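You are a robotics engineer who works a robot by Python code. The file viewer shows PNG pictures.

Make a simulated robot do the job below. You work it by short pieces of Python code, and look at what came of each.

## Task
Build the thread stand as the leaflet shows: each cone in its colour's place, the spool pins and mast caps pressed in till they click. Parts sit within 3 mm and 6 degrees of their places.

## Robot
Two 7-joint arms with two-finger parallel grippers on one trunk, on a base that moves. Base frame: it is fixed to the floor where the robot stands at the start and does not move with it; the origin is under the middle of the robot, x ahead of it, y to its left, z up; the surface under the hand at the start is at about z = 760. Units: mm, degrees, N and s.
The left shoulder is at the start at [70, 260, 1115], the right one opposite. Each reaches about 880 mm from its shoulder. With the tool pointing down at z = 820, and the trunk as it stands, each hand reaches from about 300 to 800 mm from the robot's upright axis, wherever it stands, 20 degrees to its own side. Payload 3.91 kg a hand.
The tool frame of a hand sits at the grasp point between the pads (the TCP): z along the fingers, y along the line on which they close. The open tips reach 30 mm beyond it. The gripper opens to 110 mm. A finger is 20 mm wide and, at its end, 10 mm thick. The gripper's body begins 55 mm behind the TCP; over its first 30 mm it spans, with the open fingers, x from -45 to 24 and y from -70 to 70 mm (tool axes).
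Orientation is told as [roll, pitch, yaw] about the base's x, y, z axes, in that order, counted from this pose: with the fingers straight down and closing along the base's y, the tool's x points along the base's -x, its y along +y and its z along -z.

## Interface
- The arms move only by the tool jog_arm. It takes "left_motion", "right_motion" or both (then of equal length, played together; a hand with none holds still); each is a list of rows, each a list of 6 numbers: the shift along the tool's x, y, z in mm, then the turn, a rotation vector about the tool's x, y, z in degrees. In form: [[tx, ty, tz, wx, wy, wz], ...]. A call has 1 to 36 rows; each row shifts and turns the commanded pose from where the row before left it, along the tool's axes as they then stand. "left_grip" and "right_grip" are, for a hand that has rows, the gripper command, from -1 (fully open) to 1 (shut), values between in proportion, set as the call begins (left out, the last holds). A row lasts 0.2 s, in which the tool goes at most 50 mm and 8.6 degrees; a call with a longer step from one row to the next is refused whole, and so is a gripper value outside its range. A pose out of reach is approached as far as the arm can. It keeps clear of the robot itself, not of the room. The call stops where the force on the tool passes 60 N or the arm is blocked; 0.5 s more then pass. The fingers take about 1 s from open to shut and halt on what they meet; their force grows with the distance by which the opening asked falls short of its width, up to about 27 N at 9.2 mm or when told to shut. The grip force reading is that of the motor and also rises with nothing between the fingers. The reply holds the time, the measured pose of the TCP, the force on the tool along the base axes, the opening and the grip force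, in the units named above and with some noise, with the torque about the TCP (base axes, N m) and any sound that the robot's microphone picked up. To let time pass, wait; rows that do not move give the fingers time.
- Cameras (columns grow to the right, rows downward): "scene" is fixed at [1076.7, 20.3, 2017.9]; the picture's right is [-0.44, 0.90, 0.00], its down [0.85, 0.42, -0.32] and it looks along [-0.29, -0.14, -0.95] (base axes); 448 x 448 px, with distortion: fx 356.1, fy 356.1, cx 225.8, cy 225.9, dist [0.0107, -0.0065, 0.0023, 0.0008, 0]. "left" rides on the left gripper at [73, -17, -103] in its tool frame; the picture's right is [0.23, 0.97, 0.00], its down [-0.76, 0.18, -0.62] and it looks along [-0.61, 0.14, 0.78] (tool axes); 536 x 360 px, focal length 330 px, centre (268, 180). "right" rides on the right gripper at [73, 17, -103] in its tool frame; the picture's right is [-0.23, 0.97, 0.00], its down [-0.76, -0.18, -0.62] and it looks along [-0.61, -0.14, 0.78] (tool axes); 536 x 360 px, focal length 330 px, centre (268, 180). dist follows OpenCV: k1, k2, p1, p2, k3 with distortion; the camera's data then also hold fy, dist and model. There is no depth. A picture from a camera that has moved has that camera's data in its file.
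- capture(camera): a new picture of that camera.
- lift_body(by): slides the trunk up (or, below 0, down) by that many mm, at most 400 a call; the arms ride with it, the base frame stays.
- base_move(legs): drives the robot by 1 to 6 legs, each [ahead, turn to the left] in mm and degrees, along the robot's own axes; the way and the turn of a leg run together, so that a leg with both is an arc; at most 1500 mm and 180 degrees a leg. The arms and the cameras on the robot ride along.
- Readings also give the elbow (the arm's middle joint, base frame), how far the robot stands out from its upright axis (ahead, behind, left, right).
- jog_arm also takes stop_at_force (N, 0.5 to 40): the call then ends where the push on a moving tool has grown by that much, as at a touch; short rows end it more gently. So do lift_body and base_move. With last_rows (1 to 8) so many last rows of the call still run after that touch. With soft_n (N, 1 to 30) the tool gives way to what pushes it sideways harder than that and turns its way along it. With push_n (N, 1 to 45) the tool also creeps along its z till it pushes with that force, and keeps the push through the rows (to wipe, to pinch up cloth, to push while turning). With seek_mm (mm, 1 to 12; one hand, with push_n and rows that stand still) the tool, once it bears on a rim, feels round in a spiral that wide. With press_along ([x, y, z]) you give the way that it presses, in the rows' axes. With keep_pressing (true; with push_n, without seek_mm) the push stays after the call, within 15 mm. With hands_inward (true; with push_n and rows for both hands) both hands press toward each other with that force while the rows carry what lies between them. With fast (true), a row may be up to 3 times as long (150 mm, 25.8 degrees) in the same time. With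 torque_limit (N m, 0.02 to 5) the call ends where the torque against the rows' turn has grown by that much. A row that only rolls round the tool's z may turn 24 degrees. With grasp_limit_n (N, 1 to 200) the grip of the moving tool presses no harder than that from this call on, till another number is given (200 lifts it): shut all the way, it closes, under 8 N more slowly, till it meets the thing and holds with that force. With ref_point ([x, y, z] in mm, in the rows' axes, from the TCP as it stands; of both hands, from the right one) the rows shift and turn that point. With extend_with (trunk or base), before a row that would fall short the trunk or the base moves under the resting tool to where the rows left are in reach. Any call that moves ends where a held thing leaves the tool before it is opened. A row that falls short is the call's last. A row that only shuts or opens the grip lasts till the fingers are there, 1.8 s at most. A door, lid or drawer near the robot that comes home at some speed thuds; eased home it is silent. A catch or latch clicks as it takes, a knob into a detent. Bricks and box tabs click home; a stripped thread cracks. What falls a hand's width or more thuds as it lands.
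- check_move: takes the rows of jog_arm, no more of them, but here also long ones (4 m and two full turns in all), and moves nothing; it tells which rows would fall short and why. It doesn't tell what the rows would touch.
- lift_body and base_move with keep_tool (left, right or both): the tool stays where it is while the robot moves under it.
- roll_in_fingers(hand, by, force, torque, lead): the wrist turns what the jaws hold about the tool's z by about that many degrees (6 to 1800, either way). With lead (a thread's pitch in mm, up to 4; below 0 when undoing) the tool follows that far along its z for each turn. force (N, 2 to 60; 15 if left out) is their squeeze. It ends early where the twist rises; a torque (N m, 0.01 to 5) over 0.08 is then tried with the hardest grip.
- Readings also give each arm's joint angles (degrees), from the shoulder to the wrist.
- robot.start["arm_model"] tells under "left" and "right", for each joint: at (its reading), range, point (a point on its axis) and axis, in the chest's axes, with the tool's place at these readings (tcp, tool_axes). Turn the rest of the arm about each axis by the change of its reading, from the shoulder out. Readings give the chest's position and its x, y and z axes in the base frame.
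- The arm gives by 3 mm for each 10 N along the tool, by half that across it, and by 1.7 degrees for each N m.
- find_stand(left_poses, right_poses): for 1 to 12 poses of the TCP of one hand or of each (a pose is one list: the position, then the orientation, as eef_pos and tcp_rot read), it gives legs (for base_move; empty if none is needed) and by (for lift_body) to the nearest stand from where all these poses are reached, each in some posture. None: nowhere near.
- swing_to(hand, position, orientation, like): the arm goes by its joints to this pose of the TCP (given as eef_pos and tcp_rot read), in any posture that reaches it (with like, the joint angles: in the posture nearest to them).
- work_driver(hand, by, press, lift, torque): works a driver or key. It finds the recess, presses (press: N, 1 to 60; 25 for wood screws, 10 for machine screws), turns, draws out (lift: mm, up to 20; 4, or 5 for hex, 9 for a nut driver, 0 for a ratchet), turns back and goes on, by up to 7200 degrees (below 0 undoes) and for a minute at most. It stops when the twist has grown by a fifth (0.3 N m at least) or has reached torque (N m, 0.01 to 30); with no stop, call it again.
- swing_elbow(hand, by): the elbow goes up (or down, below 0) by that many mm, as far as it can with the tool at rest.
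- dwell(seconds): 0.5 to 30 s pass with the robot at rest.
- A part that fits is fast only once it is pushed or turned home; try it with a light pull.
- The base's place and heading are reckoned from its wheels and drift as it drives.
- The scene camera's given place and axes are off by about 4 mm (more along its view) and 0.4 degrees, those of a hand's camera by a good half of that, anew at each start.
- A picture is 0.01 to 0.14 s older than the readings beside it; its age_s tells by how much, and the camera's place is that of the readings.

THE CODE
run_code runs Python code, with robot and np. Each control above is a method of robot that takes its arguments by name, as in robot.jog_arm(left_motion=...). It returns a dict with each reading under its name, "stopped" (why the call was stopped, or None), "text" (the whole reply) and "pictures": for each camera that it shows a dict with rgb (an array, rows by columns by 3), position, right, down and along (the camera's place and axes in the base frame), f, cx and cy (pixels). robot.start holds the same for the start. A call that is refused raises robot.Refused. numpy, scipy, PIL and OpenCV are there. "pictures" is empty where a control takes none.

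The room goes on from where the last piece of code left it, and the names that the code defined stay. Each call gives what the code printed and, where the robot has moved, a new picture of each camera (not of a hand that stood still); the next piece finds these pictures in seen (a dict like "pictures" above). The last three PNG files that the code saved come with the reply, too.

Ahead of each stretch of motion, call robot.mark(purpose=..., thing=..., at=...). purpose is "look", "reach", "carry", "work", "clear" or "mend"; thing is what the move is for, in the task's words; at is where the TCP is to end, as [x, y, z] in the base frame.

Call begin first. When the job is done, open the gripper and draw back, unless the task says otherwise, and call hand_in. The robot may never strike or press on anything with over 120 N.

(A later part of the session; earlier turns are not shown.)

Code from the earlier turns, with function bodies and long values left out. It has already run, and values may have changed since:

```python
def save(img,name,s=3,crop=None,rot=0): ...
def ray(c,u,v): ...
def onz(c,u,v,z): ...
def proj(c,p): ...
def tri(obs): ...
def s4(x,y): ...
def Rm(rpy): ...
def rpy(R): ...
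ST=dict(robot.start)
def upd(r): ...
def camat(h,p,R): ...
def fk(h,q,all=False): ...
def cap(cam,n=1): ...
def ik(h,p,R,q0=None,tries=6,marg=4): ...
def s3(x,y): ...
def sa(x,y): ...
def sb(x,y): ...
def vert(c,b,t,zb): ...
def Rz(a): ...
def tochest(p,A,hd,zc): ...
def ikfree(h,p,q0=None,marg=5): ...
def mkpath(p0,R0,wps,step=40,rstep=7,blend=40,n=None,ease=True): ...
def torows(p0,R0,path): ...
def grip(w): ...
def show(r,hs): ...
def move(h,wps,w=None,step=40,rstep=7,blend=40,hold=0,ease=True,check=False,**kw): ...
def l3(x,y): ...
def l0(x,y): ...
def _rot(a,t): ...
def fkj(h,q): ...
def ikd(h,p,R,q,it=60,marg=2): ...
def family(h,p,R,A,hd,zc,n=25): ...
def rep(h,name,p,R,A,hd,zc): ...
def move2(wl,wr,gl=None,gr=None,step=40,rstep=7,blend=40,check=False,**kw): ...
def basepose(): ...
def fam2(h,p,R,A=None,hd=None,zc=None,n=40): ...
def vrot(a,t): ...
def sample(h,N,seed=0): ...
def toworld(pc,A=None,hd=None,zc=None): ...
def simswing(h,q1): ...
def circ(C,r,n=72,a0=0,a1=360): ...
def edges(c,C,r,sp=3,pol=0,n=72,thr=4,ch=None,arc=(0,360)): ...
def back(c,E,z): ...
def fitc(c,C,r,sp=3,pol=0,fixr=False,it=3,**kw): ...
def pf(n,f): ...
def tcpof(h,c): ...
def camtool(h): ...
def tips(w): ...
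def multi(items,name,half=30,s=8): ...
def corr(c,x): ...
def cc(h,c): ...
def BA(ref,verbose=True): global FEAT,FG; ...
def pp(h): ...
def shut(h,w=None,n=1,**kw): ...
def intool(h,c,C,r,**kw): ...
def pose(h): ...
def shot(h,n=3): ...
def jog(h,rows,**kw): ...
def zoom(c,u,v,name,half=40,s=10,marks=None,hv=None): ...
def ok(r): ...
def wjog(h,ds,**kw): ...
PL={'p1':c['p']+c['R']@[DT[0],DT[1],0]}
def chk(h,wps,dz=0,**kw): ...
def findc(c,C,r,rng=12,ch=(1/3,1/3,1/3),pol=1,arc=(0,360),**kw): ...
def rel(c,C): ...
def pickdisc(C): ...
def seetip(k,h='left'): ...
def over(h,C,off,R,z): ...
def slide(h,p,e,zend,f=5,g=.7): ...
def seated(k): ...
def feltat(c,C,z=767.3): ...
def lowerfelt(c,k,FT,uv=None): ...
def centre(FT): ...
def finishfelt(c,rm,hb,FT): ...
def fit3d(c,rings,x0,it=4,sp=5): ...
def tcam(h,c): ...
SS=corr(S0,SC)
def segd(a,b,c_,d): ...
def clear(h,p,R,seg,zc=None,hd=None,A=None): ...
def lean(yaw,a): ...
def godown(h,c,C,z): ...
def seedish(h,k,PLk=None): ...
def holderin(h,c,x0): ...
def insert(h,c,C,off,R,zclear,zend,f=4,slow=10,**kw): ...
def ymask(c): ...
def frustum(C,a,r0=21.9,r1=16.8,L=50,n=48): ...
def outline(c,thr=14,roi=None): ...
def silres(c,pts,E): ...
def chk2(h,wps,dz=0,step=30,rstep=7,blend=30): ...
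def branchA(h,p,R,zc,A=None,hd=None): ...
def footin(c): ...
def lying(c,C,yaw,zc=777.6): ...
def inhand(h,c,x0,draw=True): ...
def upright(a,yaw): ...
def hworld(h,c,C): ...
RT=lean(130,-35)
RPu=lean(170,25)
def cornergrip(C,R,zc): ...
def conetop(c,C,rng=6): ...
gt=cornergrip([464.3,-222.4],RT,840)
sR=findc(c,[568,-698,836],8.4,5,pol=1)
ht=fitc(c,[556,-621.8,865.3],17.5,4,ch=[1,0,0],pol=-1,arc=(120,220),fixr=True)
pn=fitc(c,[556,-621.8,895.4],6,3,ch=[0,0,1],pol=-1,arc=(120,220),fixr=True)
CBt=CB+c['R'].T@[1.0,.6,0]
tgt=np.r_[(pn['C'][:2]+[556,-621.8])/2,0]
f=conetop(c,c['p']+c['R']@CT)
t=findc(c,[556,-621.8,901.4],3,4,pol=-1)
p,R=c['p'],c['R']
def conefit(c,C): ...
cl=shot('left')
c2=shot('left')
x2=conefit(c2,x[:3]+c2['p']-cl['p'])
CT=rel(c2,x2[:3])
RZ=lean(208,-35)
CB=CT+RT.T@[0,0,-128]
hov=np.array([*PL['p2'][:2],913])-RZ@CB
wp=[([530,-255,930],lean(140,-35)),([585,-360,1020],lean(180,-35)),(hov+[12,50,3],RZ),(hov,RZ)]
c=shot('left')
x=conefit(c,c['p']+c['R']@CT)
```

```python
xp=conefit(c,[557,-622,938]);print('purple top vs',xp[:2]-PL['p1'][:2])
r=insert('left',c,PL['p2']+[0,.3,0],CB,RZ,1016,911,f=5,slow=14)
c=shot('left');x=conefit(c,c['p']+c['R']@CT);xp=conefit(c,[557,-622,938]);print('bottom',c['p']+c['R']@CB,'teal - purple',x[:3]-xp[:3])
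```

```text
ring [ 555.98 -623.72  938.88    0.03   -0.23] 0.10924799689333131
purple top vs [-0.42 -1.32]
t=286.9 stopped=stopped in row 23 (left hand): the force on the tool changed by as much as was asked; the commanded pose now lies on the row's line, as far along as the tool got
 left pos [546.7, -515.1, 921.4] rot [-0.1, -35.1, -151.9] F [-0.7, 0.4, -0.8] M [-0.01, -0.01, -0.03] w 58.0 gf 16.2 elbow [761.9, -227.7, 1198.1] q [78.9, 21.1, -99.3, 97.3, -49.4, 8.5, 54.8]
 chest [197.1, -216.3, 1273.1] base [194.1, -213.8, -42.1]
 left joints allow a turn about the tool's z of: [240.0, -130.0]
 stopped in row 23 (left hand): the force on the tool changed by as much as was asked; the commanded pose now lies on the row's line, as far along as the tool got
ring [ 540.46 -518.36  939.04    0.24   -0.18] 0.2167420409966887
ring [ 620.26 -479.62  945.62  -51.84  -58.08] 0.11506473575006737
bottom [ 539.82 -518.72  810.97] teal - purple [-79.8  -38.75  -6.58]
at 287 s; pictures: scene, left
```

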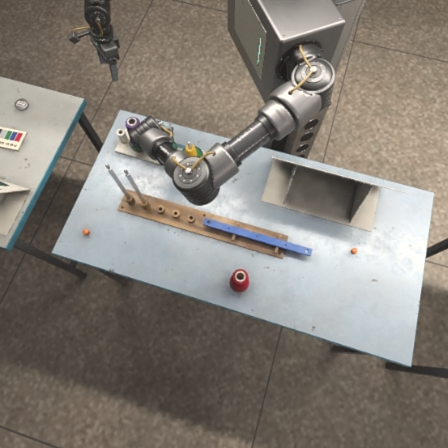

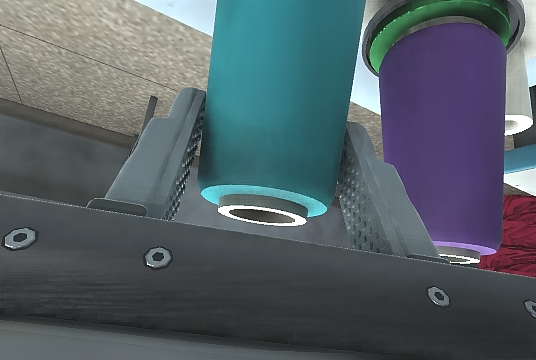

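```python
robot.mark(purpose='clear',thing='teal cone',at=[560,-490,1000])
r=shut('left',78);c=shot('left');x=conefit(c,c['p']+c['R']@CT)
RED=onz(SS,*sb(162,1090),887.5);print(RED)
for la in (-25,25):
  for yw_ in range(30,331,30):
    print(la,yw_,[round(branchA('left',p_,lean(yw_,la),1273)[0]) for p_ in [(873,-38,950),(873,-38,870),(720,-250,960),(524,-414,1025),(524,-414,921)]])
```

```text
t=287.4 stopped=None
 left pos [546.9, -515.3, 921.2] rot [-0.1, -35.1, -151.9] F [0.6, -0.3, -0.4] M [-0.01, 0.03, 0.0] w 77.9 gf 0.0 elbow [761.9, -227.7, 1198.1] q [78.9, 21.1, -99.4, 97.3, -49.4, 8.5, 54.8]
 chest [197.3, -216.5, 1273.1] base [194.1, -213.8, -42.1]
 left joints allow a turn about the tool's z of: [240.0, -130.0]
ring [ 540.31 -518.34  938.87    0.24   -0.16] 0.1969805571243981
[871.4  -39.07 887.5 ]
-25 30 [7, 10, 9, 9, 5]
-25 60 [5, 12, 7, 6, 8]
-25 90 [1, 10, 5, 12, 7]
-25 120 [1, 10, 5, 21, 13]
-25 150 [1, 10, 11, 29, 20]
-25 180 [7, 12, 20, 24, 27]
-25 210 [10, 19, 27, 16, 23]
-25 240 [18, 32, 22, 8, 16]
-25 270 [30, 44, 13, 2, 11]
-25 300 [36, 40, 6, 2, 10]
-25 330 [29, 29, 4, 7, 5]
25 30 [6, 13, 27, 16, 23]
25 60 [9, 11, 21, 8, 16]
25 90 [29, 27, 13, 2, 11]
25 120 [35, 28, 7, 2, 11]
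25 150 [29, 29, 4, 7, 5]
25 180 [20, 31, 6, 8, 5]
25 210 [7, 21, 9, 9, 5]
25 240 [5, 12, 7, 6, 8]
25 270 [1, 10, 5, 4, 7]
25 300 [1, 10, 5, 2, 7]
25 330 [1, 10, 7, 18, 13]
at 287 s; pictures: scene, left
```

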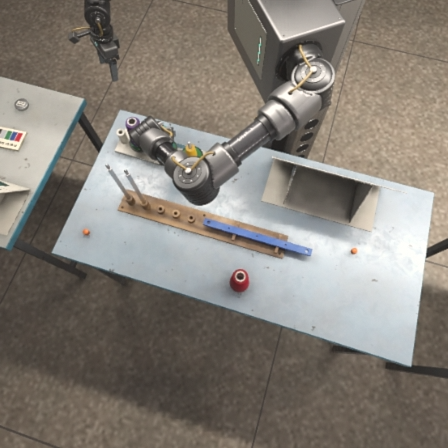

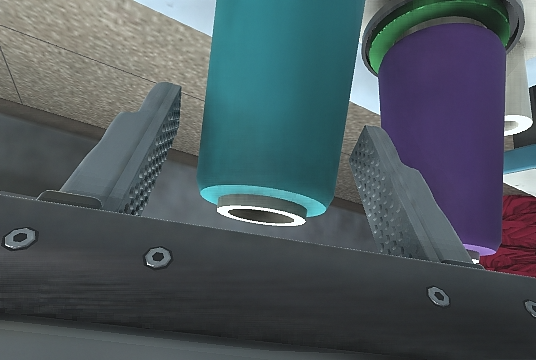

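```python
RR=lean(240,-25);gr=cornergrip(RED,RR,841);p,R=pose('left')
robot.mark(purpose='reach',thing='red cone',at=gr.round().tolist())
wp=[(p+[14,14,82],R),([640,-330,1000],lean(215,-30)),([800,-100,965],RR),(gr-RR[:,2]*80,RR)]
assert chk2('left',wp+[(gr,RR)],step=42)
r=move('left',wp,w=88,step=42,blend=25)
c=shot('left');f=conetop(c,[*RED[:2],887.5],10);x=conefit(c,f['C'])
gr=cornergrip((x[:2]+f['C'][:2])/2,RR,841)
assert abs(x[2]-887.5)<4
r=move('left',[(gr-RR[:,2]*30,RR),(gr,RR)],step=25,blend=10)
c=shot('left');x=conefit(c,x[:3]);print(rel(c,x[:3]),'corner',c['p']+c['R']@[10,0,30])
```

```text
19 every row is in reach
t=291.5 stopped=None
 left pos [889.8, -4.9, 947.1] rot [0.0, -25.2, -120.3] F [-0.4, -0.1, -0.1] M [0.01, 0.04, -0.02] w 87.8 gf 0.0 elbow [722.6, 164.4, 1259.9] q [78.7, 84.1, -95.0, 76.8, -71.5, 27.6, 5.4]
 chest [197.4, -215.3, 1276.2] base [194.1, -213.8, -42.1]
 left joints allow a turn about the tool's z of: [180.0, -160.0]
top [871.64 -38.41 887.5 ] r 16.54 [269.43 104.26] n 72 in tool [-8.8   1.39 69.6 ]
ring [871.51 -38.77 887.22   0.32  -0.  ] 0.1355115996915437
t=293.0 stopped=None
 left pos [873.5, -36.0, 872.5] rot [0.1, -25.2, -119.8] F [-0.5, 1.1, 0.8] M [-0.01, 0.0, 0.0] w 87.8 gf 0.0 elbow [732.9, 145.6, 1237.9] q [67.5, 80.0, -97.3, 79.0, -54.7, 26.2, 13.2]
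 chest [197.3, -215.0, 1276.2] base [194.1, -213.8, -42.1]
 left joints allow a turn about the tool's z of: [190.0, -160.0]
ring [871.22 -40.1  887.77  -0.09   0.04] 0.1493838575401396
[-11.03  -0.43 -12.12] corner [872.2  -39.39 840.71]
at 293 s; pictures: scene, left
```

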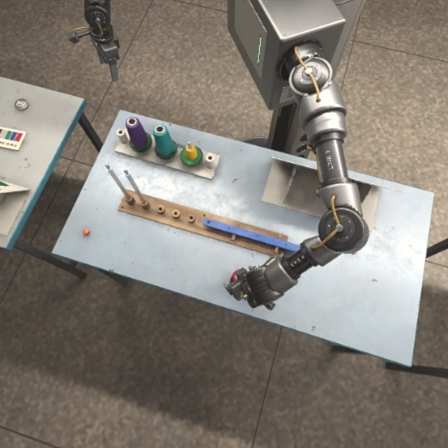

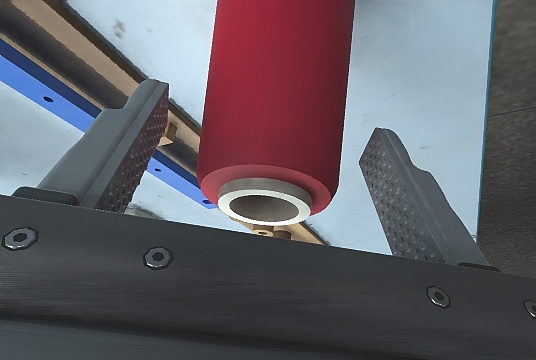

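```python
r=shut('left',grasp_limit_n=20);c=shot('left');x=conefit(c,x[:3]);CT=rel(c,x[:3]);Rg=c['R']
robot.mark(purpose='carry',thing='red cone',at=[528,-412,923])
r=move('left',[(c['p']+[-2,-3,16],c['R'])],step=10,hold=1);c2=shot('left');x2=conefit(c2,c2['p']+c2['R']@CT);print(CT,rel(c2,x2[:3]))
assert np.linalg.norm(CT-rel(c2,x2[:3]))<.8 and ST['left_ft_force'][2]<-.7
CT=rel(c2,x2[:3]);RZ=lean(205,-25);CB=CT+RR.T@[0,0,-128]
hov=np.array([*PL['p3'][:2],913])-RZ@CB
wp=[([830,-120,945],RR),([660,-300,1020],lean(215,-25)),(hov+[30,22,3],RZ),(hov,RZ)]
assert chk2('left',wp+[(hov-[0,0,105],RZ)],step=38)
r=move('left',wp,step=38,blend=30)
c=shot('left');L20=c;x=conefit(c,c['p']+c['R']@CT);print(rel(c,x[:3]),'bottom',c['p']+c['R']@CB)
xp=conefit(c,[540,-518.5,938.5]);print('teal top vs',xp[:2]-PL['p2'][:2])
```

```text
t=295.0 stopped=None
 left pos [873.6, -36.0, 872.2] rot [-0.1, -24.7, -119.7] F [0.0, -0.3, 1.2] M [0.03, 0.03, -0.01] w 55.8 gf 15.6 elbow [732.9, 145.6, 1237.9] q [67.5, 79.9, -97.2, 79.1, -55.0, 25.6, 13.3]
 chest [197.2, -215.1, 1276.2] base [194.1, -213.8, -42.1]
 left joints allow a turn about the tool's z of: [190.0, -160.0]
ring [871.42 -39.72 887.59   0.     0.12] 0.13589552235971958
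t=296.1 stopped=None
 left pos [872.3, -37.8, 887.9] rot [-0.1, -24.7, -119.7] F [-0.9, -0.5, -1.0] M [-0.02, 0.0, 0.0] w 55.8 gf 16.3 elbow [731.6, 152.8, 1241.3] q [69.3, 81.2, -95.8, 81.7, -57.8, 24.6, 14.2]
 chest [197.7, -215.0, 1276.2] base [194.1, -213.8, -42.1]
 left joints allow a turn about the tool's z of: [190.0, -160.0]
ring [870.   -41.8  903.49  -0.05   0.13] 0.13548261662102146
[-10.94  -0.1  -12.74] [-11.07  -0.08 -12.6 ]
18 every row is in reach
t=299.7 stopped=None
 left pos [526.1, -411.8, 1027.9] rot [-0.1, -25.1, -154.7] F [-0.9, 1.1, -1.4] M [0.04, 0.02, 0.04] w 55.8 gf 16.1 elbow [785.1, -186.3, 1252.9] q [85.7, 28.4, -85.8, 126.7, -69.7, 4.6, 76.0]
 chest [197.2, -216.0, 1278.5] base [194.1, -213.8, -42.1]
 left joints allow a turn about the tool's z of: [250.0, -90.0]
ring [ 522.32 -414.19 1043.31   -0.03    0.52] 0.1280484273329261
[-10.93  -0.12 -12.77] bottom [ 521.92 -414.18  915.22]
ring [ 539.48 -518.5   938.62    0.32   -0.16] 0.1055319174481788
teal top vs [0.28 0.5 ]
at 300 s; pictures: scene, left
```

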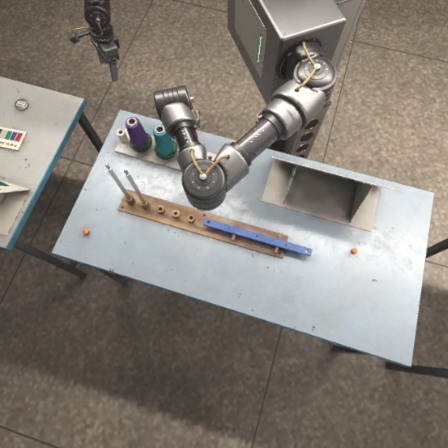

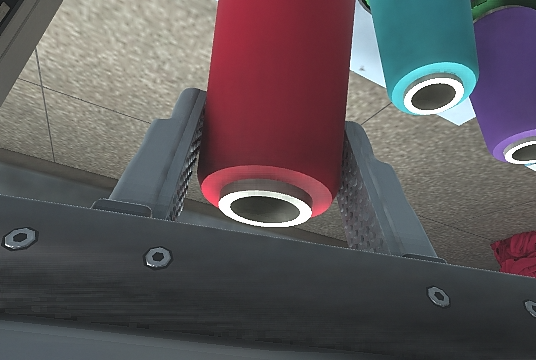

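```python
r=insert('left',c,PL['p3']+[-.2,-.3,0],CB,RZ,1018,913,f=5,slow=14)
c=shot('left');x=conefit(c,c['p']+c['R']@CT);print('bottom',c['p']+c['R']@CB)
assert r['stopped'] and abs(x[2]-938.8)<2.5
robot.mark(purpose='clear',thing='red cone',at=[545,-395,1000])
r=shut('left',78);c=shot('left');x=conefit(c,c['p']+c['R']@CT)
```

```text
t=305.3 stopped=stopped in row 25 (left hand): the force on the tool changed by as much as was asked; the commanded pose now lies on the row's line, as far along as the tool got
 left pos [529.1, -413.0, 923.1] rot [0.4, -25.0, -155.0] F [0.3, -0.1, -0.9] M [0.02, -0.03, -0.02] w 55.8 gf 16.7 elbow [774.4, -178.8, 1181.2] q [74.7, 28.4, -92.4, 118.8, -64.7, -6.1, 62.7]
 chest [197.4, -216.1, 1273.7] base [194.1, -213.8, -42.1]
 left joints allow a turn about the tool's z of: [240.0, -110.0]
 stopped in row 25 (left hand): the force on the tool changed by as much as was asked; the commanded pose now lies on the row's line, as far along as the tool got
ring [ 526.   -415.    939.55   -0.45    0.23] 0.13136750302690992
bottom [ 526.1  -415.96  811.44]
t=306.0 stopped=None
 left pos [529.0, -413.1, 923.1] rot [0.4, -25.0, -155.0] F [0.0, 0.8, 0.8] M [0.01, 0.02, 0.03] w 78.0 gf 0.0 elbow [774.4, -178.8, 1181.2] q [74.6, 28.4, -92.4, 118.7, -64.7, -6.1, 62.6]
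 chest [197.2, -216.1, 1273.8] base [194.1, -213.8, -42.1]
 left joints allow a turn about the tool's z of: [240.0, -110.0]
ring [ 525.82 -415.34  939.11   -0.24   -0.02] 0.12125114192057485
at 306 s; pictures: scene, left
```

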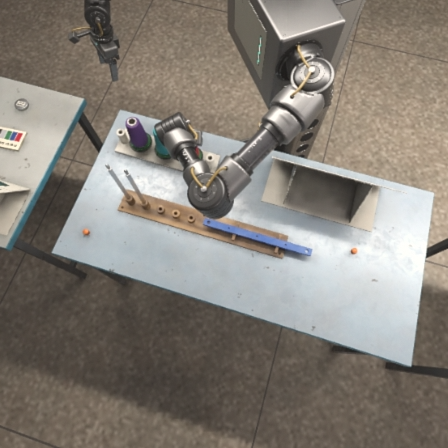

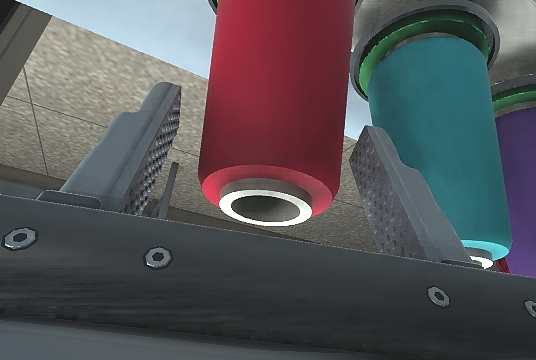

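```python
def mgA(h,p,zc,hd,R=None):
    R=Rm([0,0,hd+180]) if R is None else R
    return round(branchA(h,p,R,zc,hd=hd)[0])
for zc in (1273,1330):
  for hd in (-24,-28,-32):
    print(zc,hd,'L mast',[mgA('left',p_,zc,hd) for p_ in [(769,-478,1010),(769,-478,1105),(512,-338,1105),(512,-338,1015)]],
      'R mast',[mgA('right',p_,zc,hd) for p_ in [(779,-539,1010),(779,-539,1105),(568,-698,1105),(568,-698,1015)]],
      'L bar',[mgA('left',p_,zc,hd) for p_ in [(699,-53,812),(699,-53,900),(650,-250,1110),(540,-518,1110),(532,-468,1110),(532,-468,1065)]],
      'cap2',[mgA('left',p_,zc,hd) for p_ in [(584,278,797),(512,-338,1120)]])
```

```text
1273 -24 L mast [4, 4, 17, 17] R mast [8, 6, 14, 12] L bar [25, 21, 20, 1, 8, 6] cap2 [4, 17]
1273 -28 L mast [9, 6, 13, 15] R mast [-99, -99, 14, 12] L bar [27, 19, 16, 5, 12, 10] cap2 [3, 14]
1273 -32 L mast [10, 8, 10, 11] R mast [-99, -99, 13, 12] L bar [27, 16, 12, 10, 16, 14] cap2 [4, 10]
1330 -24 L mast [2, 4, 17, 14] R mast [7, 8, 12, 16] L bar [32, 23, 20, 2, 6, 5] cap2 [0, 17]
1330 -28 L mast [12, 7, 14, 18] R mast [-99, -99, 11, 16] L bar [31, 22, 16, 4, 10, 8] cap2 [1, 13]
1330 -32 L mast [13, 8, 10, 14] R mast [-99, -99, 11, 15] L bar [29, 23, 12, 8, 14, 12] cap2 [2, 10]
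at 306 s; pictures: none, as the robot has not moved
```

```python
for zc in (1273,1330):
  for la,yw_ in [(0,120),(15,90),(20,90),(20,70),(25,80)]:
    print(zc,la,yw_,'sockR',[mgA('left',p_,zc,-42.1,lean(yw_,la)) for p_ in [(779,-539,1010),(779,-539,1105),(568,-698,1105),(568,-698,1015)]])
  for la,yw_ in [(0,120),(15,30),(15,340),(-15,160)]:
    print(zc,la,yw_,'sockL',[mgA('left',p_,zc,-42.1,lean(yw_,la)) for p_ in [(769,-478,1010),(769,-478,1105),(512,-338,1105),(512,-338,1015)]])
  print('bar',[mgA('left',p_,zc,-42.1,Rm([0,0,99])) for p_ in [(699,-53,812),(699,-53,900),(720,-200,1000),(650,-350,1110),(540,-518,1110),(540,-518,1065)]])
```

```text
1273 0 120 sockR [13, 7, -99, -99]
1273 15 90 sockR [28, 24, 9, 9]
1273 20 90 sockR [30, 29, 13, 13]
1273 20 70 sockR [30, 28, 14, 14]
1273 25 80 sockR [33, 32, 18, 18]
1273 0 120 sockL [14, 8, 1, 2]
1273 15 30 sockL [25, 21, 0, 1]
1273 15 340 sockL [2, 1, 7, 9]
1273 -15 160 sockL [6, 6, 7, 9]
bar [21, 10, 11, 17, 19, 17]
1330 0 120 sockR [17, 11, -99, -99]
1330 15 90 sockR [28, 28, 9, 8]
1330 20 90 sockR [32, 31, 13, 12]
1330 20 70 sockR [34, 27, 14, 13]
1330 25 80 sockR [37, 30, 18, 17]
1330 0 120 sockL [18, 12, 1, 6]
1330 15 30 sockL [23, 25, 0, 5]
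1330 15 340 sockL [6, 0, 8, 13]
1330 -15 160 sockL [6, 7, 8, 13]
bar [18, 18, 15, 17, 17, 15]
at 306 s; pictures: none, as the robot has not moved
```

```python
for hd in (-27,-30):
  for zc in (1273,1310):
    print(hd,zc,'R',[(la,yw_,[mgA('right',p_,zc,hd,lean(yw_,la)) for p_ in [(779,-539,1010),(779,-539,1105),(568,-698,1105),(568,-698,1015)]]) for la,yw_ in [(15,210),(15,180)]])
    print('     L',[(la,yw_,[mgA('left',p_,zc,hd,lean(yw_,la)) for p_ in [(769,-478,1010),(769,-478,1105),(512,-338,1105),(512,-338,1015)]]) for la,yw_ in [(0,150),(12,100)]],
      'bar',[mgA('left',p_,zc,hd,Rm([0,0,99])) for p_ in [(699,-53,812),(699,-53,900),(650,-250,1110),(540,-518,1110),(540,-518,1065),(534,-478,1065)]])
```

```text
-27 1273 R [(15, 210, [23, 22, 25, 25]), (15, 180, [21, 19, 19, 26])]
     L [(0, 150, [9, 5, 14, 16]), (12, 100, [24, 22, 6, 8])] bar [24, 18, 17, 6, 5, 11]
-27 1310 R [(15, 210, [22, 23, 27, 26]), (15, 180, [21, 21, 22, 28])]
     L [(0, 150, [11, 6, 14, 18]), (12, 100, [24, 24, 6, 10])] bar [24, 23, 17, 6, 6, 10]
-30 1273 R [(15, 210, [17, 16, 26, 26]), (15, 180, [16, 16, 20, 26])]
     L [(0, 150, [9, 7, 12, 13]), (12, 100, [27, 22, 4, 5])] bar [24, 17, 14, 10, 9, 13]
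-30 1310 R [(15, 210, [16, 17, 27, 27]), (15, 180, [16, 16, 23, 29])]
     L [(0, 150, [12, 6, 12, 15]), (12, 100, [29, 24, 4, 8])] bar [23, 22, 14, 9, 9, 13]
at 306 s; pictures: none, as the robot has not moved
```

```python
p,R=pose('left')
wp=[(p+[12,8,80],R),([620,-440,1075],Rm([0,0,140]))]
assert chk2('left',wp)
r=move('left',wp,w=50,blend=25) if False else None
robot.mark(purpose='reach',thing='mast',at=[655,-347,1112])
r=move('left',wp,blend=25)
r=upd(robot.lift_body(by=35));r=upd(robot.base_move(legs=[[0,12]]));show(r,['left','right'])
L21=shot('left');R12=shot('right')
```

```text
14 every row is in reach
t=309.0 stopped=None
 left pos [619.5, -440.1, 1073.5] rot [-0.3, -0.3, 139.6] F [0.6, 0.5, 0.0] M [0.0, -0.03, 0.0] w 78.0 gf 0.0 elbow [732.5, -243.8, 1410.1] q [113.1, 16.2, -109.9, 113.0, -69.6, 15.7, 7.2]
 chest [197.3, -216.1, 1274.0] base [194.1, -213.8, -42.1]
 left joints allow a turn about the tool's z of: [180.0, -160.0]
t=311.5 stopped=None
 left pos [657.4, -349.6, 1110.4] rot [-0.4, -0.3, 151.7] F [0.5, -0.3, -0.4] M [0.04, -0.02, 0.02] w 78.0 gf 0.2 elbow [727.3, -131.9, 1445.4] q [113.1, 16.1, -109.7, 113.1, -69.7, 15.7, 7.5]
 right pos [561.4, -677.1, 1095.0] rot [0.0, 10.3, 162.1] F [0.2, -0.5, -0.3] M [-0.02, -0.01, 0.02] w 80.3 gf 0.1 elbow [326.0, -778.7, 1427.6] q [112.4, 29.6, -116.6, 107.6, -65.5, 4.7, -25.3]
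 chest [197.5, -217.7, 1308.2] base [195.8, -214.5, -29.9]
at 311 s; pictures: scene, right, left
```

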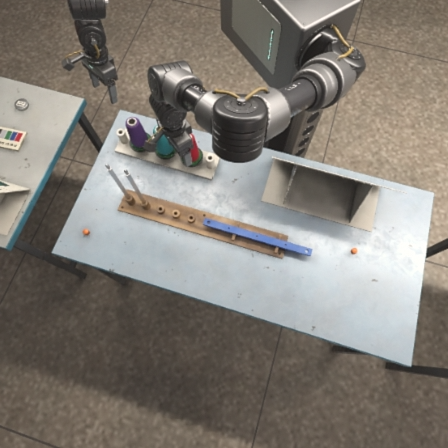

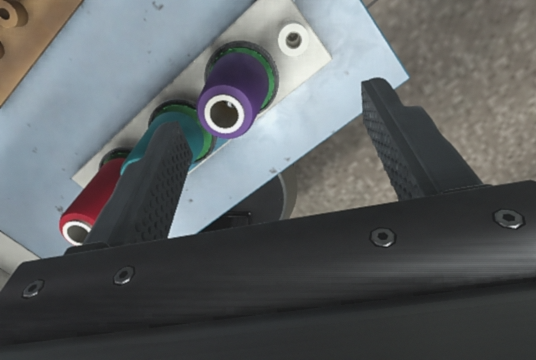

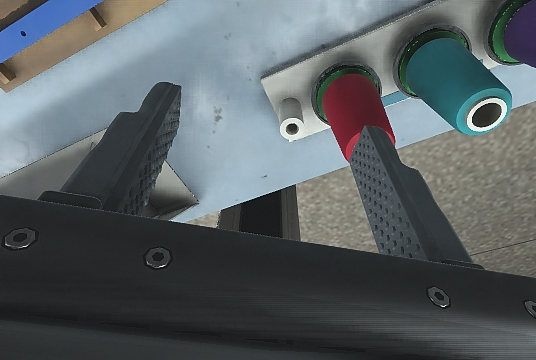

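```python
sL=findc(L21,[512,-338,836],8.3,8,pol=1);pf('sockL',sL);pf(' outer',fitc(L21,sL['C'],16,2,pol=-1))
sR=findc(R12,[568,-698,836],8.3,8,pol=1);pf('sockR',sR);pf(' outer',fitc(R12,sR['C'],16,2,pol=-1))
RM=Rm([0,0,150])
robot.mark(purpose='reach',thing='mast',at=[769,-478,1012])
wp=[([769,-478,1110],RM)]
assert chk2('left',wp+[([769,-478,1010],RM),([769,-478,1110],RM),([512,-338,1110],RM),([512,-338,1010],RM)])
r=move('left',wp,w=42,step=35)
c=shot('left');L22=c;zoom(c,300,100,'a.png',100,5,marks=[proj(c,[769,-478,1058]),proj(c,[769,-478,815])])
```

```text
sockL [ 513.35 -337.7   836.  ] r 8.26 n 72 mad 0.19 [291.72 128.77]
 outer [ 513.44 -337.87  836.  ] r 16.04 n 59 mad 0.17 [291.83 128.68]
sockR [ 567.27 -698.24  836.  ] r 8.00 n 72 mad 0.11 [293.1   40.16]
 outer [ 567.69 -698.26  836.  ] r 15.94 n 68 mad 0.07 [292.93  39.78]
25 every row is in reach
t=313.1 stopped=None
 left pos [769.1, -478.0, 1111.3] rot [0.1, -0.1, 149.9] F [-0.6, 1.0, -0.1] M [0.0, -0.01, -0.01] w 41.9 gf 0.1 elbow [672.8, -254.6, 1414.4] q [108.9, -4.2, -122.2, 58.8, -70.2, 33.5, -26.5]
 chest [197.2, -215.2, 1308.6] base [195.8, -214.5, -29.9]
 left joints allow a turn about the tool's z of: [160.0, -200.0]
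at 313 s; pictures: scene, left, a.png
```

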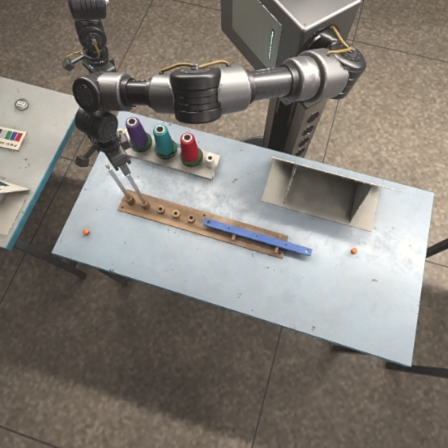

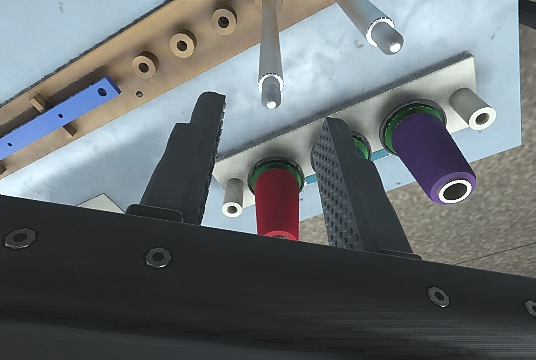

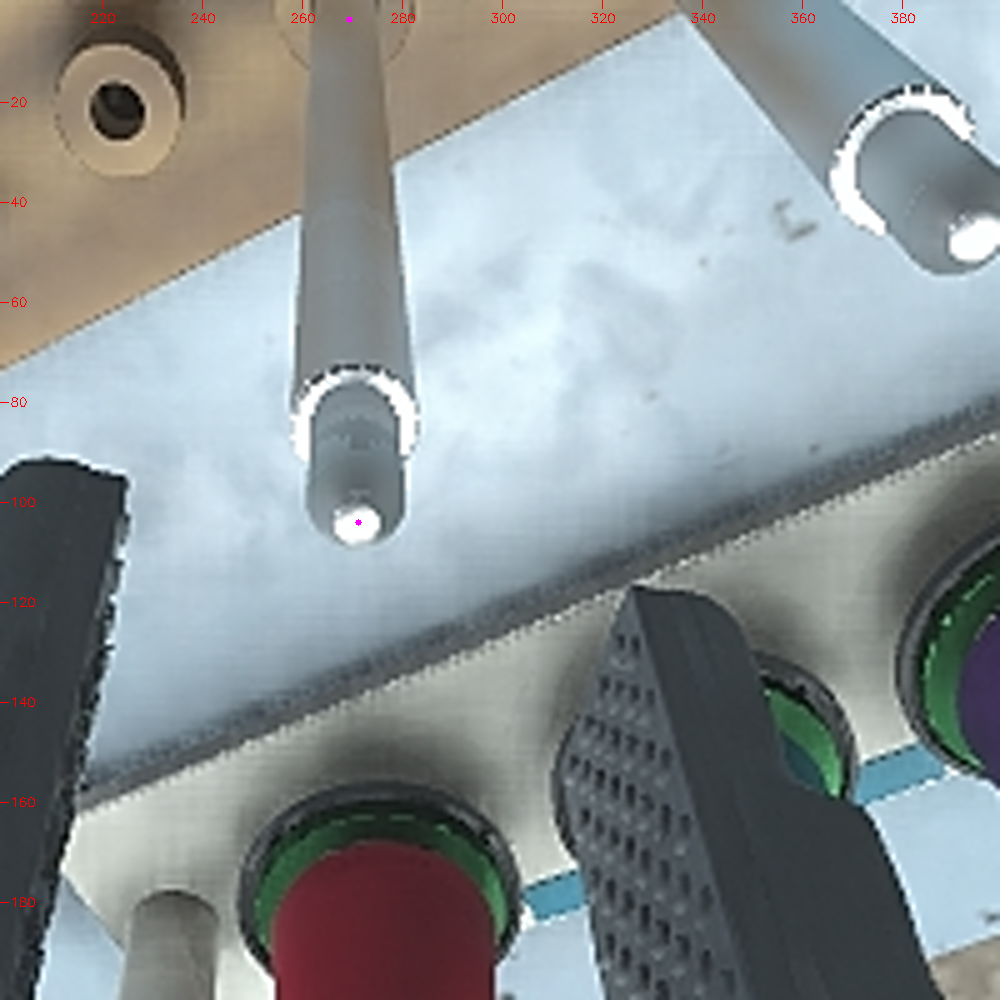

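```python
for z in (1052,1056,1060):
    a=fitc(c,onz(c,270.7,104.3,z),2.5,2,pol=-1);b=fitc(c,onz(c,394.5,47,z),2.5,2,pol=-1);print(z,a['C'],'%.2f'%a['r'],b['C'],'%.2f'%b['r'],np.linalg.norm(a['C']-b['C']))
for z in (1028,1032,1036):
    a=fitc(c,onz(c,270.5,85,z),7,2,pol=-1,arc=(240,420));b=fitc(c,onz(c,380.5,32,z),7,2,pol=-1,arc=(300,480));print(z,a['C'],'%.2f'%a['r'],b['C'],'%.2f'%b['r'],np.linalg.norm(a['C']-b['C']))
bo=fitc(c,[769,-478,812],14.5,4,thr=2);pf('boss',bo)
print(tri([(c,270.7,104.3),(SS,*sa(405,403))]),tri([(c,394.5,47),(SS,*sa(255,357))]))
pf('sockL',findc(c,[512,-338,836],8.3,8,pol=1));pf('sockR',findc(c,[568,-698,836],8.3,8,pol=1))
```

```text
1052 [ 765.98 -476.96 1052.  ] 2.20 [ 776.45 -540.14 1052.  ] 2.14 64.0413386072342
1056 [ 767.83 -477.5  1056.  ] 2.14 [ 778.04 -539.08 1056.  ] 2.08 62.420414886825945
1060 [ 769.68 -478.03 1060.  ] 2.09 [ 779.62 -538.01 1060.  ] 2.03 60.79974383186452
1028 [ 766.37 -477.22 1028.  ] 6.81 [ 776.38 -540.02 1028.  ] 7.20 63.59333172480838
1032 [ 767.98 -477.68 1032.  ] 6.66 [ 777.76 -539.1  1032.  ] 7.05 62.19505735158072
1036 [ 769.58 -478.13 1036.  ] 6.51 [ 779.14 -538.17 1036.  ] 6.89 60.79681134006044
boss [ 770.53 -477.47  812.  ] r 14.85 n 23 mad 0.20 [268.5    1.29]
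(array([ 769.2 , -477.76, 1058.59]), [np.float64(0.1), np.float64(0.1)]) (array([ 778.55, -538.59, 1058.29]), [np.float64(0.5), np.float64(0.5)])
sockL [ 514.26 -338.03  836.  ] r 8.18 n 72 mad 0.20 [231.58 209.33]
sockR [ 568.65 -697.22  836.  ] r 8.25 n 72 mad 0.14 [481.89 118.43]
at 313 s; pictures: none, as the robot has not moved
```

```python
import inspect
from PIL import Image
cl=shot('left'); cr=shot('right')
Image.fromarray(cl['rgb']).resize((1072,720),Image.LANCZOS).save('l.png')
Image.fromarray(cr['rgb']).resize((1072,720),Image.LANCZOS).save('r.png')
s=robot.capture(camera='scene')
Image.fromarray(s['pictures']['scene']['rgb']).resize((896,896),Image.LANCZOS).save('s.png')
pp('left');pp('right')
```

```text
left at [ 770.23 -478.06 1111.62] [  0.14  -0.15 149.92]
right at [ 561.53 -675.81 1095.52] [  0.13  10.31 162.08]
at 313 s; pictures: l.png, r.png, s.png
```

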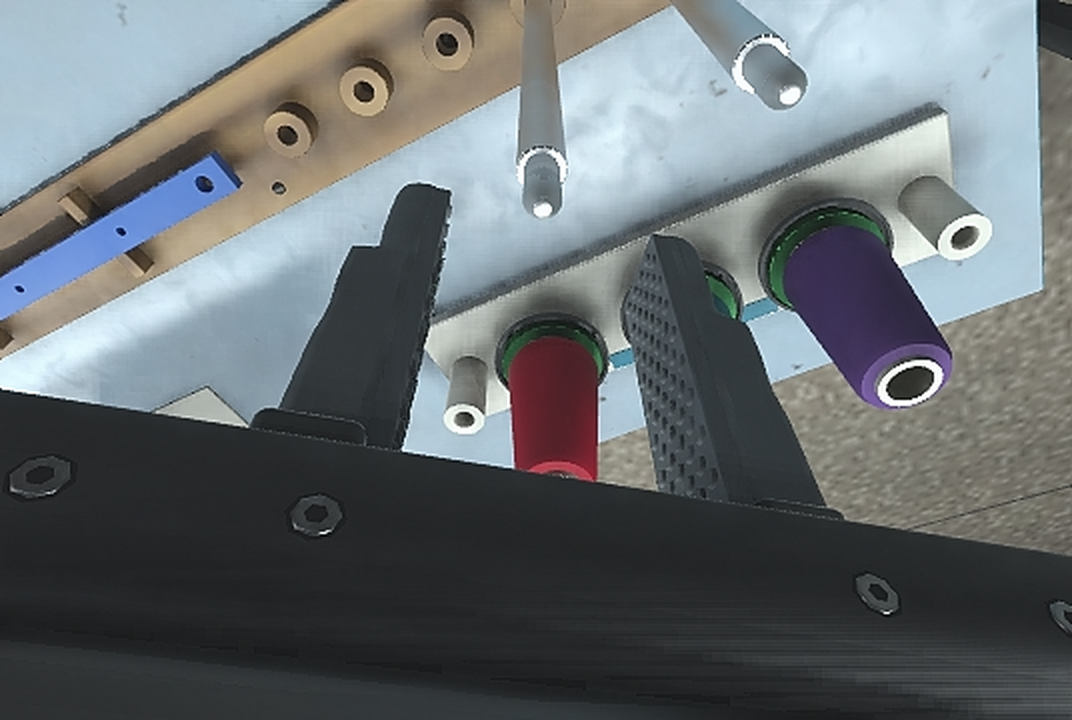

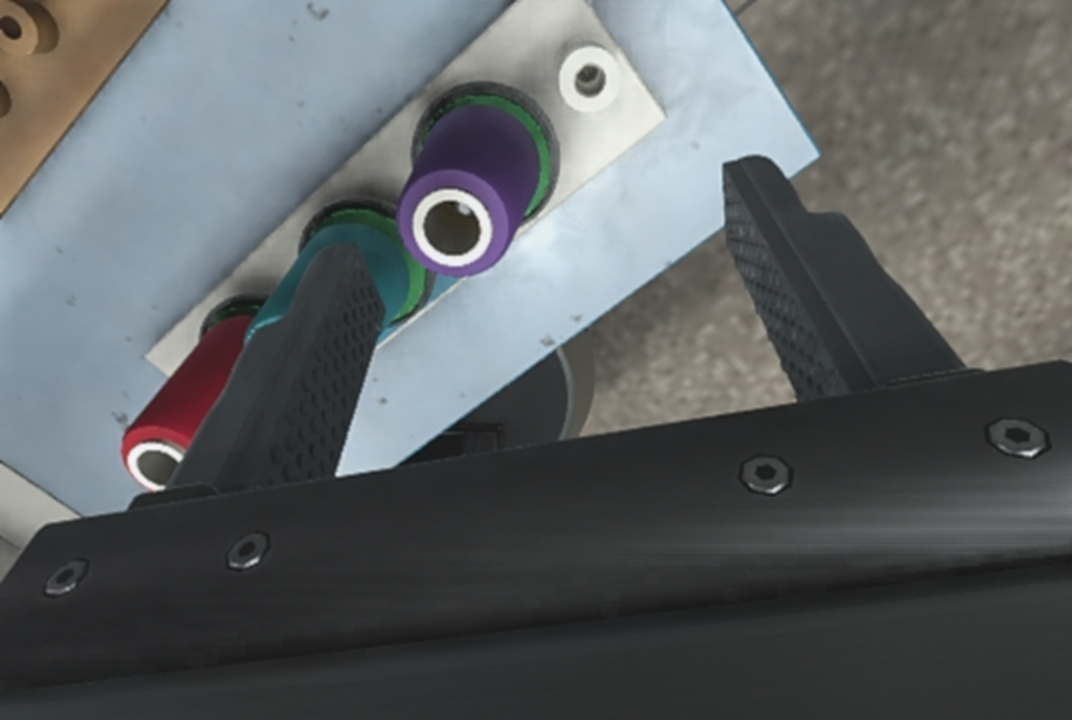

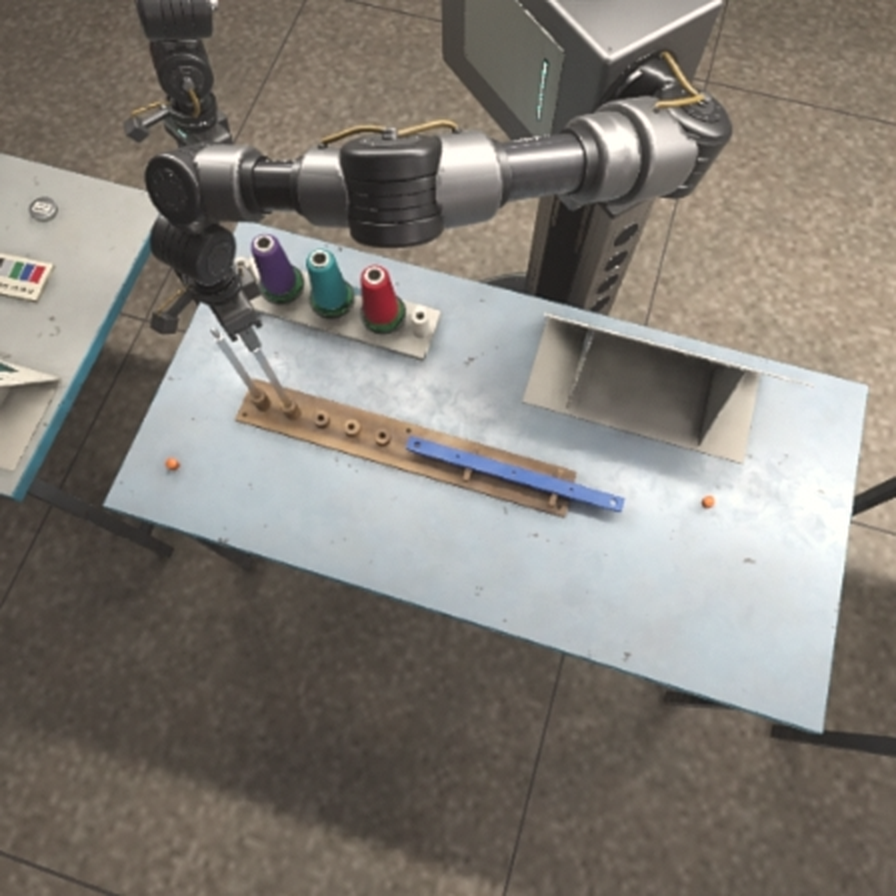

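```python
c=shot('left')
print(c['p'],rpy(c['R']))
zoom(c,271,85,'z.png',half=35,s=12,marks=[proj(c,circ([769.4,-477.9,1036],7)),proj(c,circ([769.4,-477.9,1059.5],2.1,24))])
print(onz(c,271,104.3,1059.5),onz(c,395.5,47,1059.5))
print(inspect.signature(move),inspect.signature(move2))
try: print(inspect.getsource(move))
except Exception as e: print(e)
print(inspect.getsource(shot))
```

```text
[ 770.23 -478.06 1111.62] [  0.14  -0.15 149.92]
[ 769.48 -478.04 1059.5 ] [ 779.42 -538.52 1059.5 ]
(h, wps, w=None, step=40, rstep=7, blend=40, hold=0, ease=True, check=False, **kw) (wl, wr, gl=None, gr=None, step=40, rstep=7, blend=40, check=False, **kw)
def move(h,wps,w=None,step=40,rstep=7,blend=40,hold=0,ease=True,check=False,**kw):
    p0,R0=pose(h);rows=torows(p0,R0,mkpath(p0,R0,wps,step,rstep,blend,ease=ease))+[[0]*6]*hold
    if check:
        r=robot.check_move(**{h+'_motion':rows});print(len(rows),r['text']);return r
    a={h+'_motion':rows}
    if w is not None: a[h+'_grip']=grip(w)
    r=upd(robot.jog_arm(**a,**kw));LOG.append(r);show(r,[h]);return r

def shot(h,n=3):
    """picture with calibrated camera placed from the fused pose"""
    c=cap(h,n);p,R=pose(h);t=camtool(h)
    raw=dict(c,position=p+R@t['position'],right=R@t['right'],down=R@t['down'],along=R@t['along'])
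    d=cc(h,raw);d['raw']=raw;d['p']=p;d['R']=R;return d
at 313 s; pictures: z.png
```

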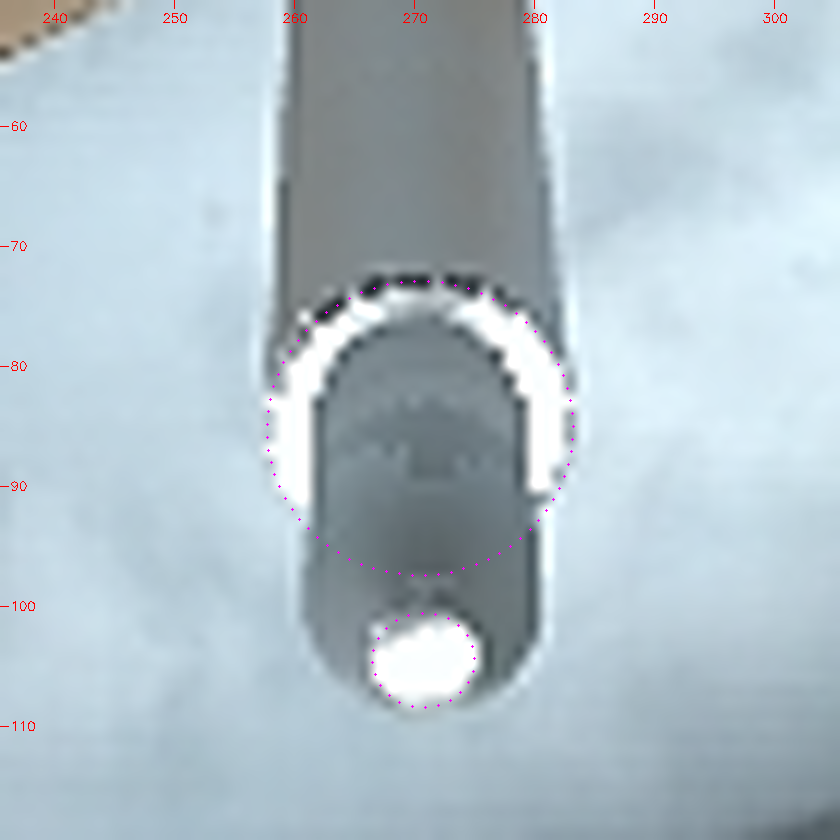

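```python
robot.mark(purpose='reach',thing='mast',at=[769.5,-478,1012])
r=godown('left',c,[769.5,-478,1059.5],1013)
c=shot('left');print(c['p'],rpy(c['R']))
print(onz(c,*proj(c,[769.5,-478,1059.5]),1059.5),proj(c,[769.5,-478,1059.5]),proj(c,[769.5,-478,1036]))
zoom(c,275,150,'z.png',half=110,hv=150,s=3,marks=[proj(c,circ([769.5,-478,1036],7)),proj(c,circ([769.5,-478,813],7,24))])
```

```text
t=315.0 stopped=None
 left pos [769.5, -478.9, 1013.0] rot [0.1, 0.0, 149.9] F [-1.0, 0.2, -0.6] M [0.0, 0.02, 0.03] w 41.9 gf 0.1 elbow [683.1, -258.0, 1350.6] q [98.8, -4.4, -123.6, 57.4, -64.5, 25.6, -25.1]
 chest [197.5, -215.3, 1308.6] base [195.8, -214.5, -29.9]
 left joints allow a turn about the tool's z of: [160.0, -210.0]
[ 769.88 -478.63 1013.36] [  0.2   -0.09 149.95]
[ 769.5 -478.  1059.5] [271.38 271.54] [270.66 209.05]
at 315 s; pictures: scene, left, z.png
```

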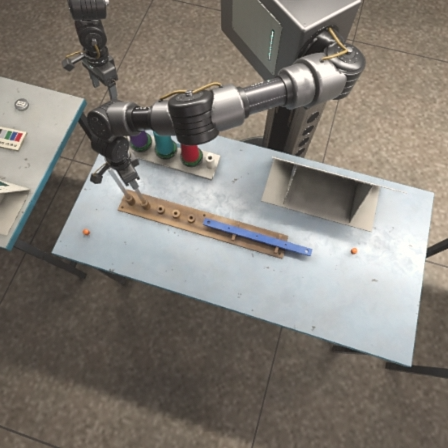

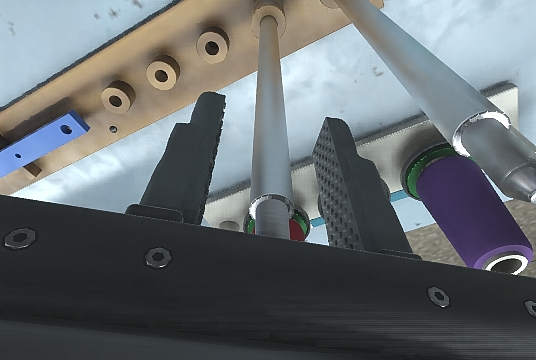

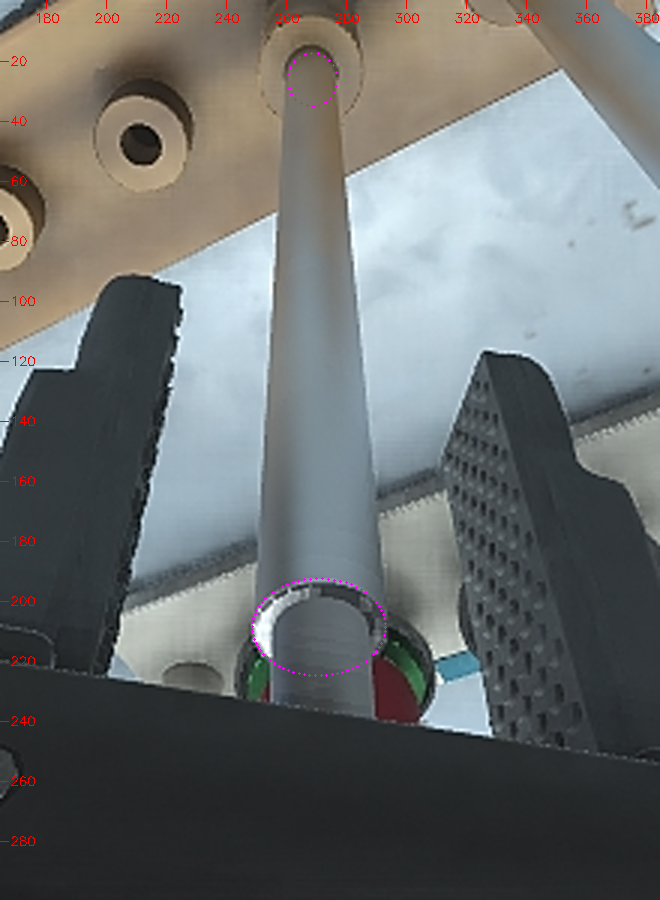

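```python
r=shut('left',grasp_limit_n=22)
c0=shot('left');print(c0['p'],rpy(c0['R']))
zoom(c0,275,130,'z.png',half=80,hv=130,s=4,marks=[proj(c0,circ([769.5,-478,1036],7)),proj(c0,circ([769.5,-478,813],7,24))])
```

```text
t=316.4 stopped=None
 left pos [769.4, -479.1, 1012.8] rot [0.0, -0.1, 149.9] F [-0.3, 1.2, 0.1] M [-0.03, -0.08, -0.04] w 13.7 gf 22.0 elbow [684.5, -259.6, 1352.2] q [98.8, -4.6, -123.7, 57.1, -64.7, 25.7, -25.2]
 chest [197.6, -215.5, 1308.5] base [195.8, -214.5, -29.9]
 left joints allow a turn about the tool's z of: [160.0, -210.0]
[ 769.81 -478.86 1012.69] [  0.03  -0.09 149.93]
at 316 s; pictures: scene, left, z.png
```

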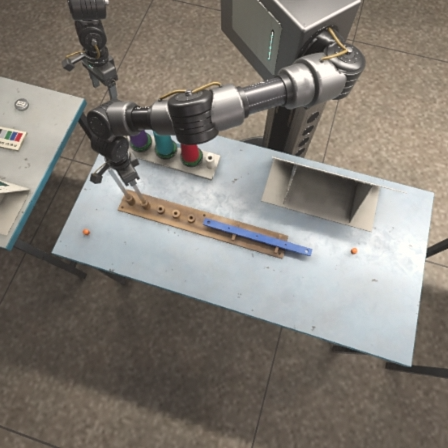

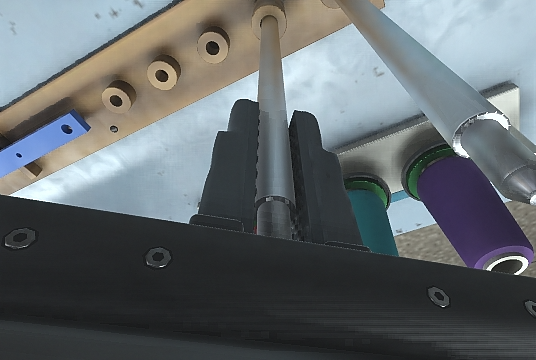

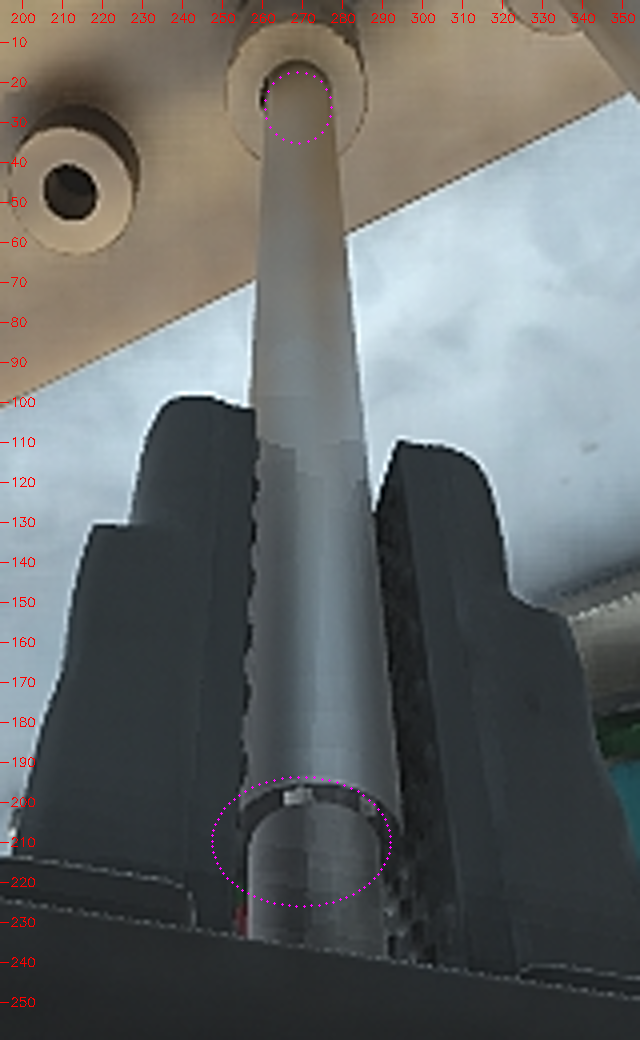

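```python
robot.mark(purpose='carry',thing='mast',at=[513.4,-337.8,1020])
r=wjog('left',[[0,0,4],[0,0,9],[0,0,13],[0,0,15],[0,0,17],[0,0,18],[0,0,14],[0,0,6]])
c1=shot('left');print(c1['p'],rpy(c1['R']))
zoom(c1,275,130,'z.png',half=80,hv=130,s=4)
zoom(c1,270,25,'z2.png',half=25,hv=25,s=14)
```

```text
t=318.4 stopped=None
 left pos [767.0, -475.9, 1107.5] rot [0.1, -0.1, 149.9] F [0.1, -0.4, -1.0] M [-0.03, 0.01, -0.01] w 13.7 gf 21.6 elbow [674.7, -249.8, 1416.9] q [109.0, -3.7, -122.4, 60.8, -69.1, 32.9, -24.9]
 chest [197.4, -215.5, 1308.7] base [195.8, -214.5, -29.9]
 left joints allow a turn about the tool's z of: [170.0, -200.0]
[ 767.96 -476.3  1107.5 ] [  0.16  -0.14 149.94]
at 318 s; pictures: scene, left, z.png, z2.png
```

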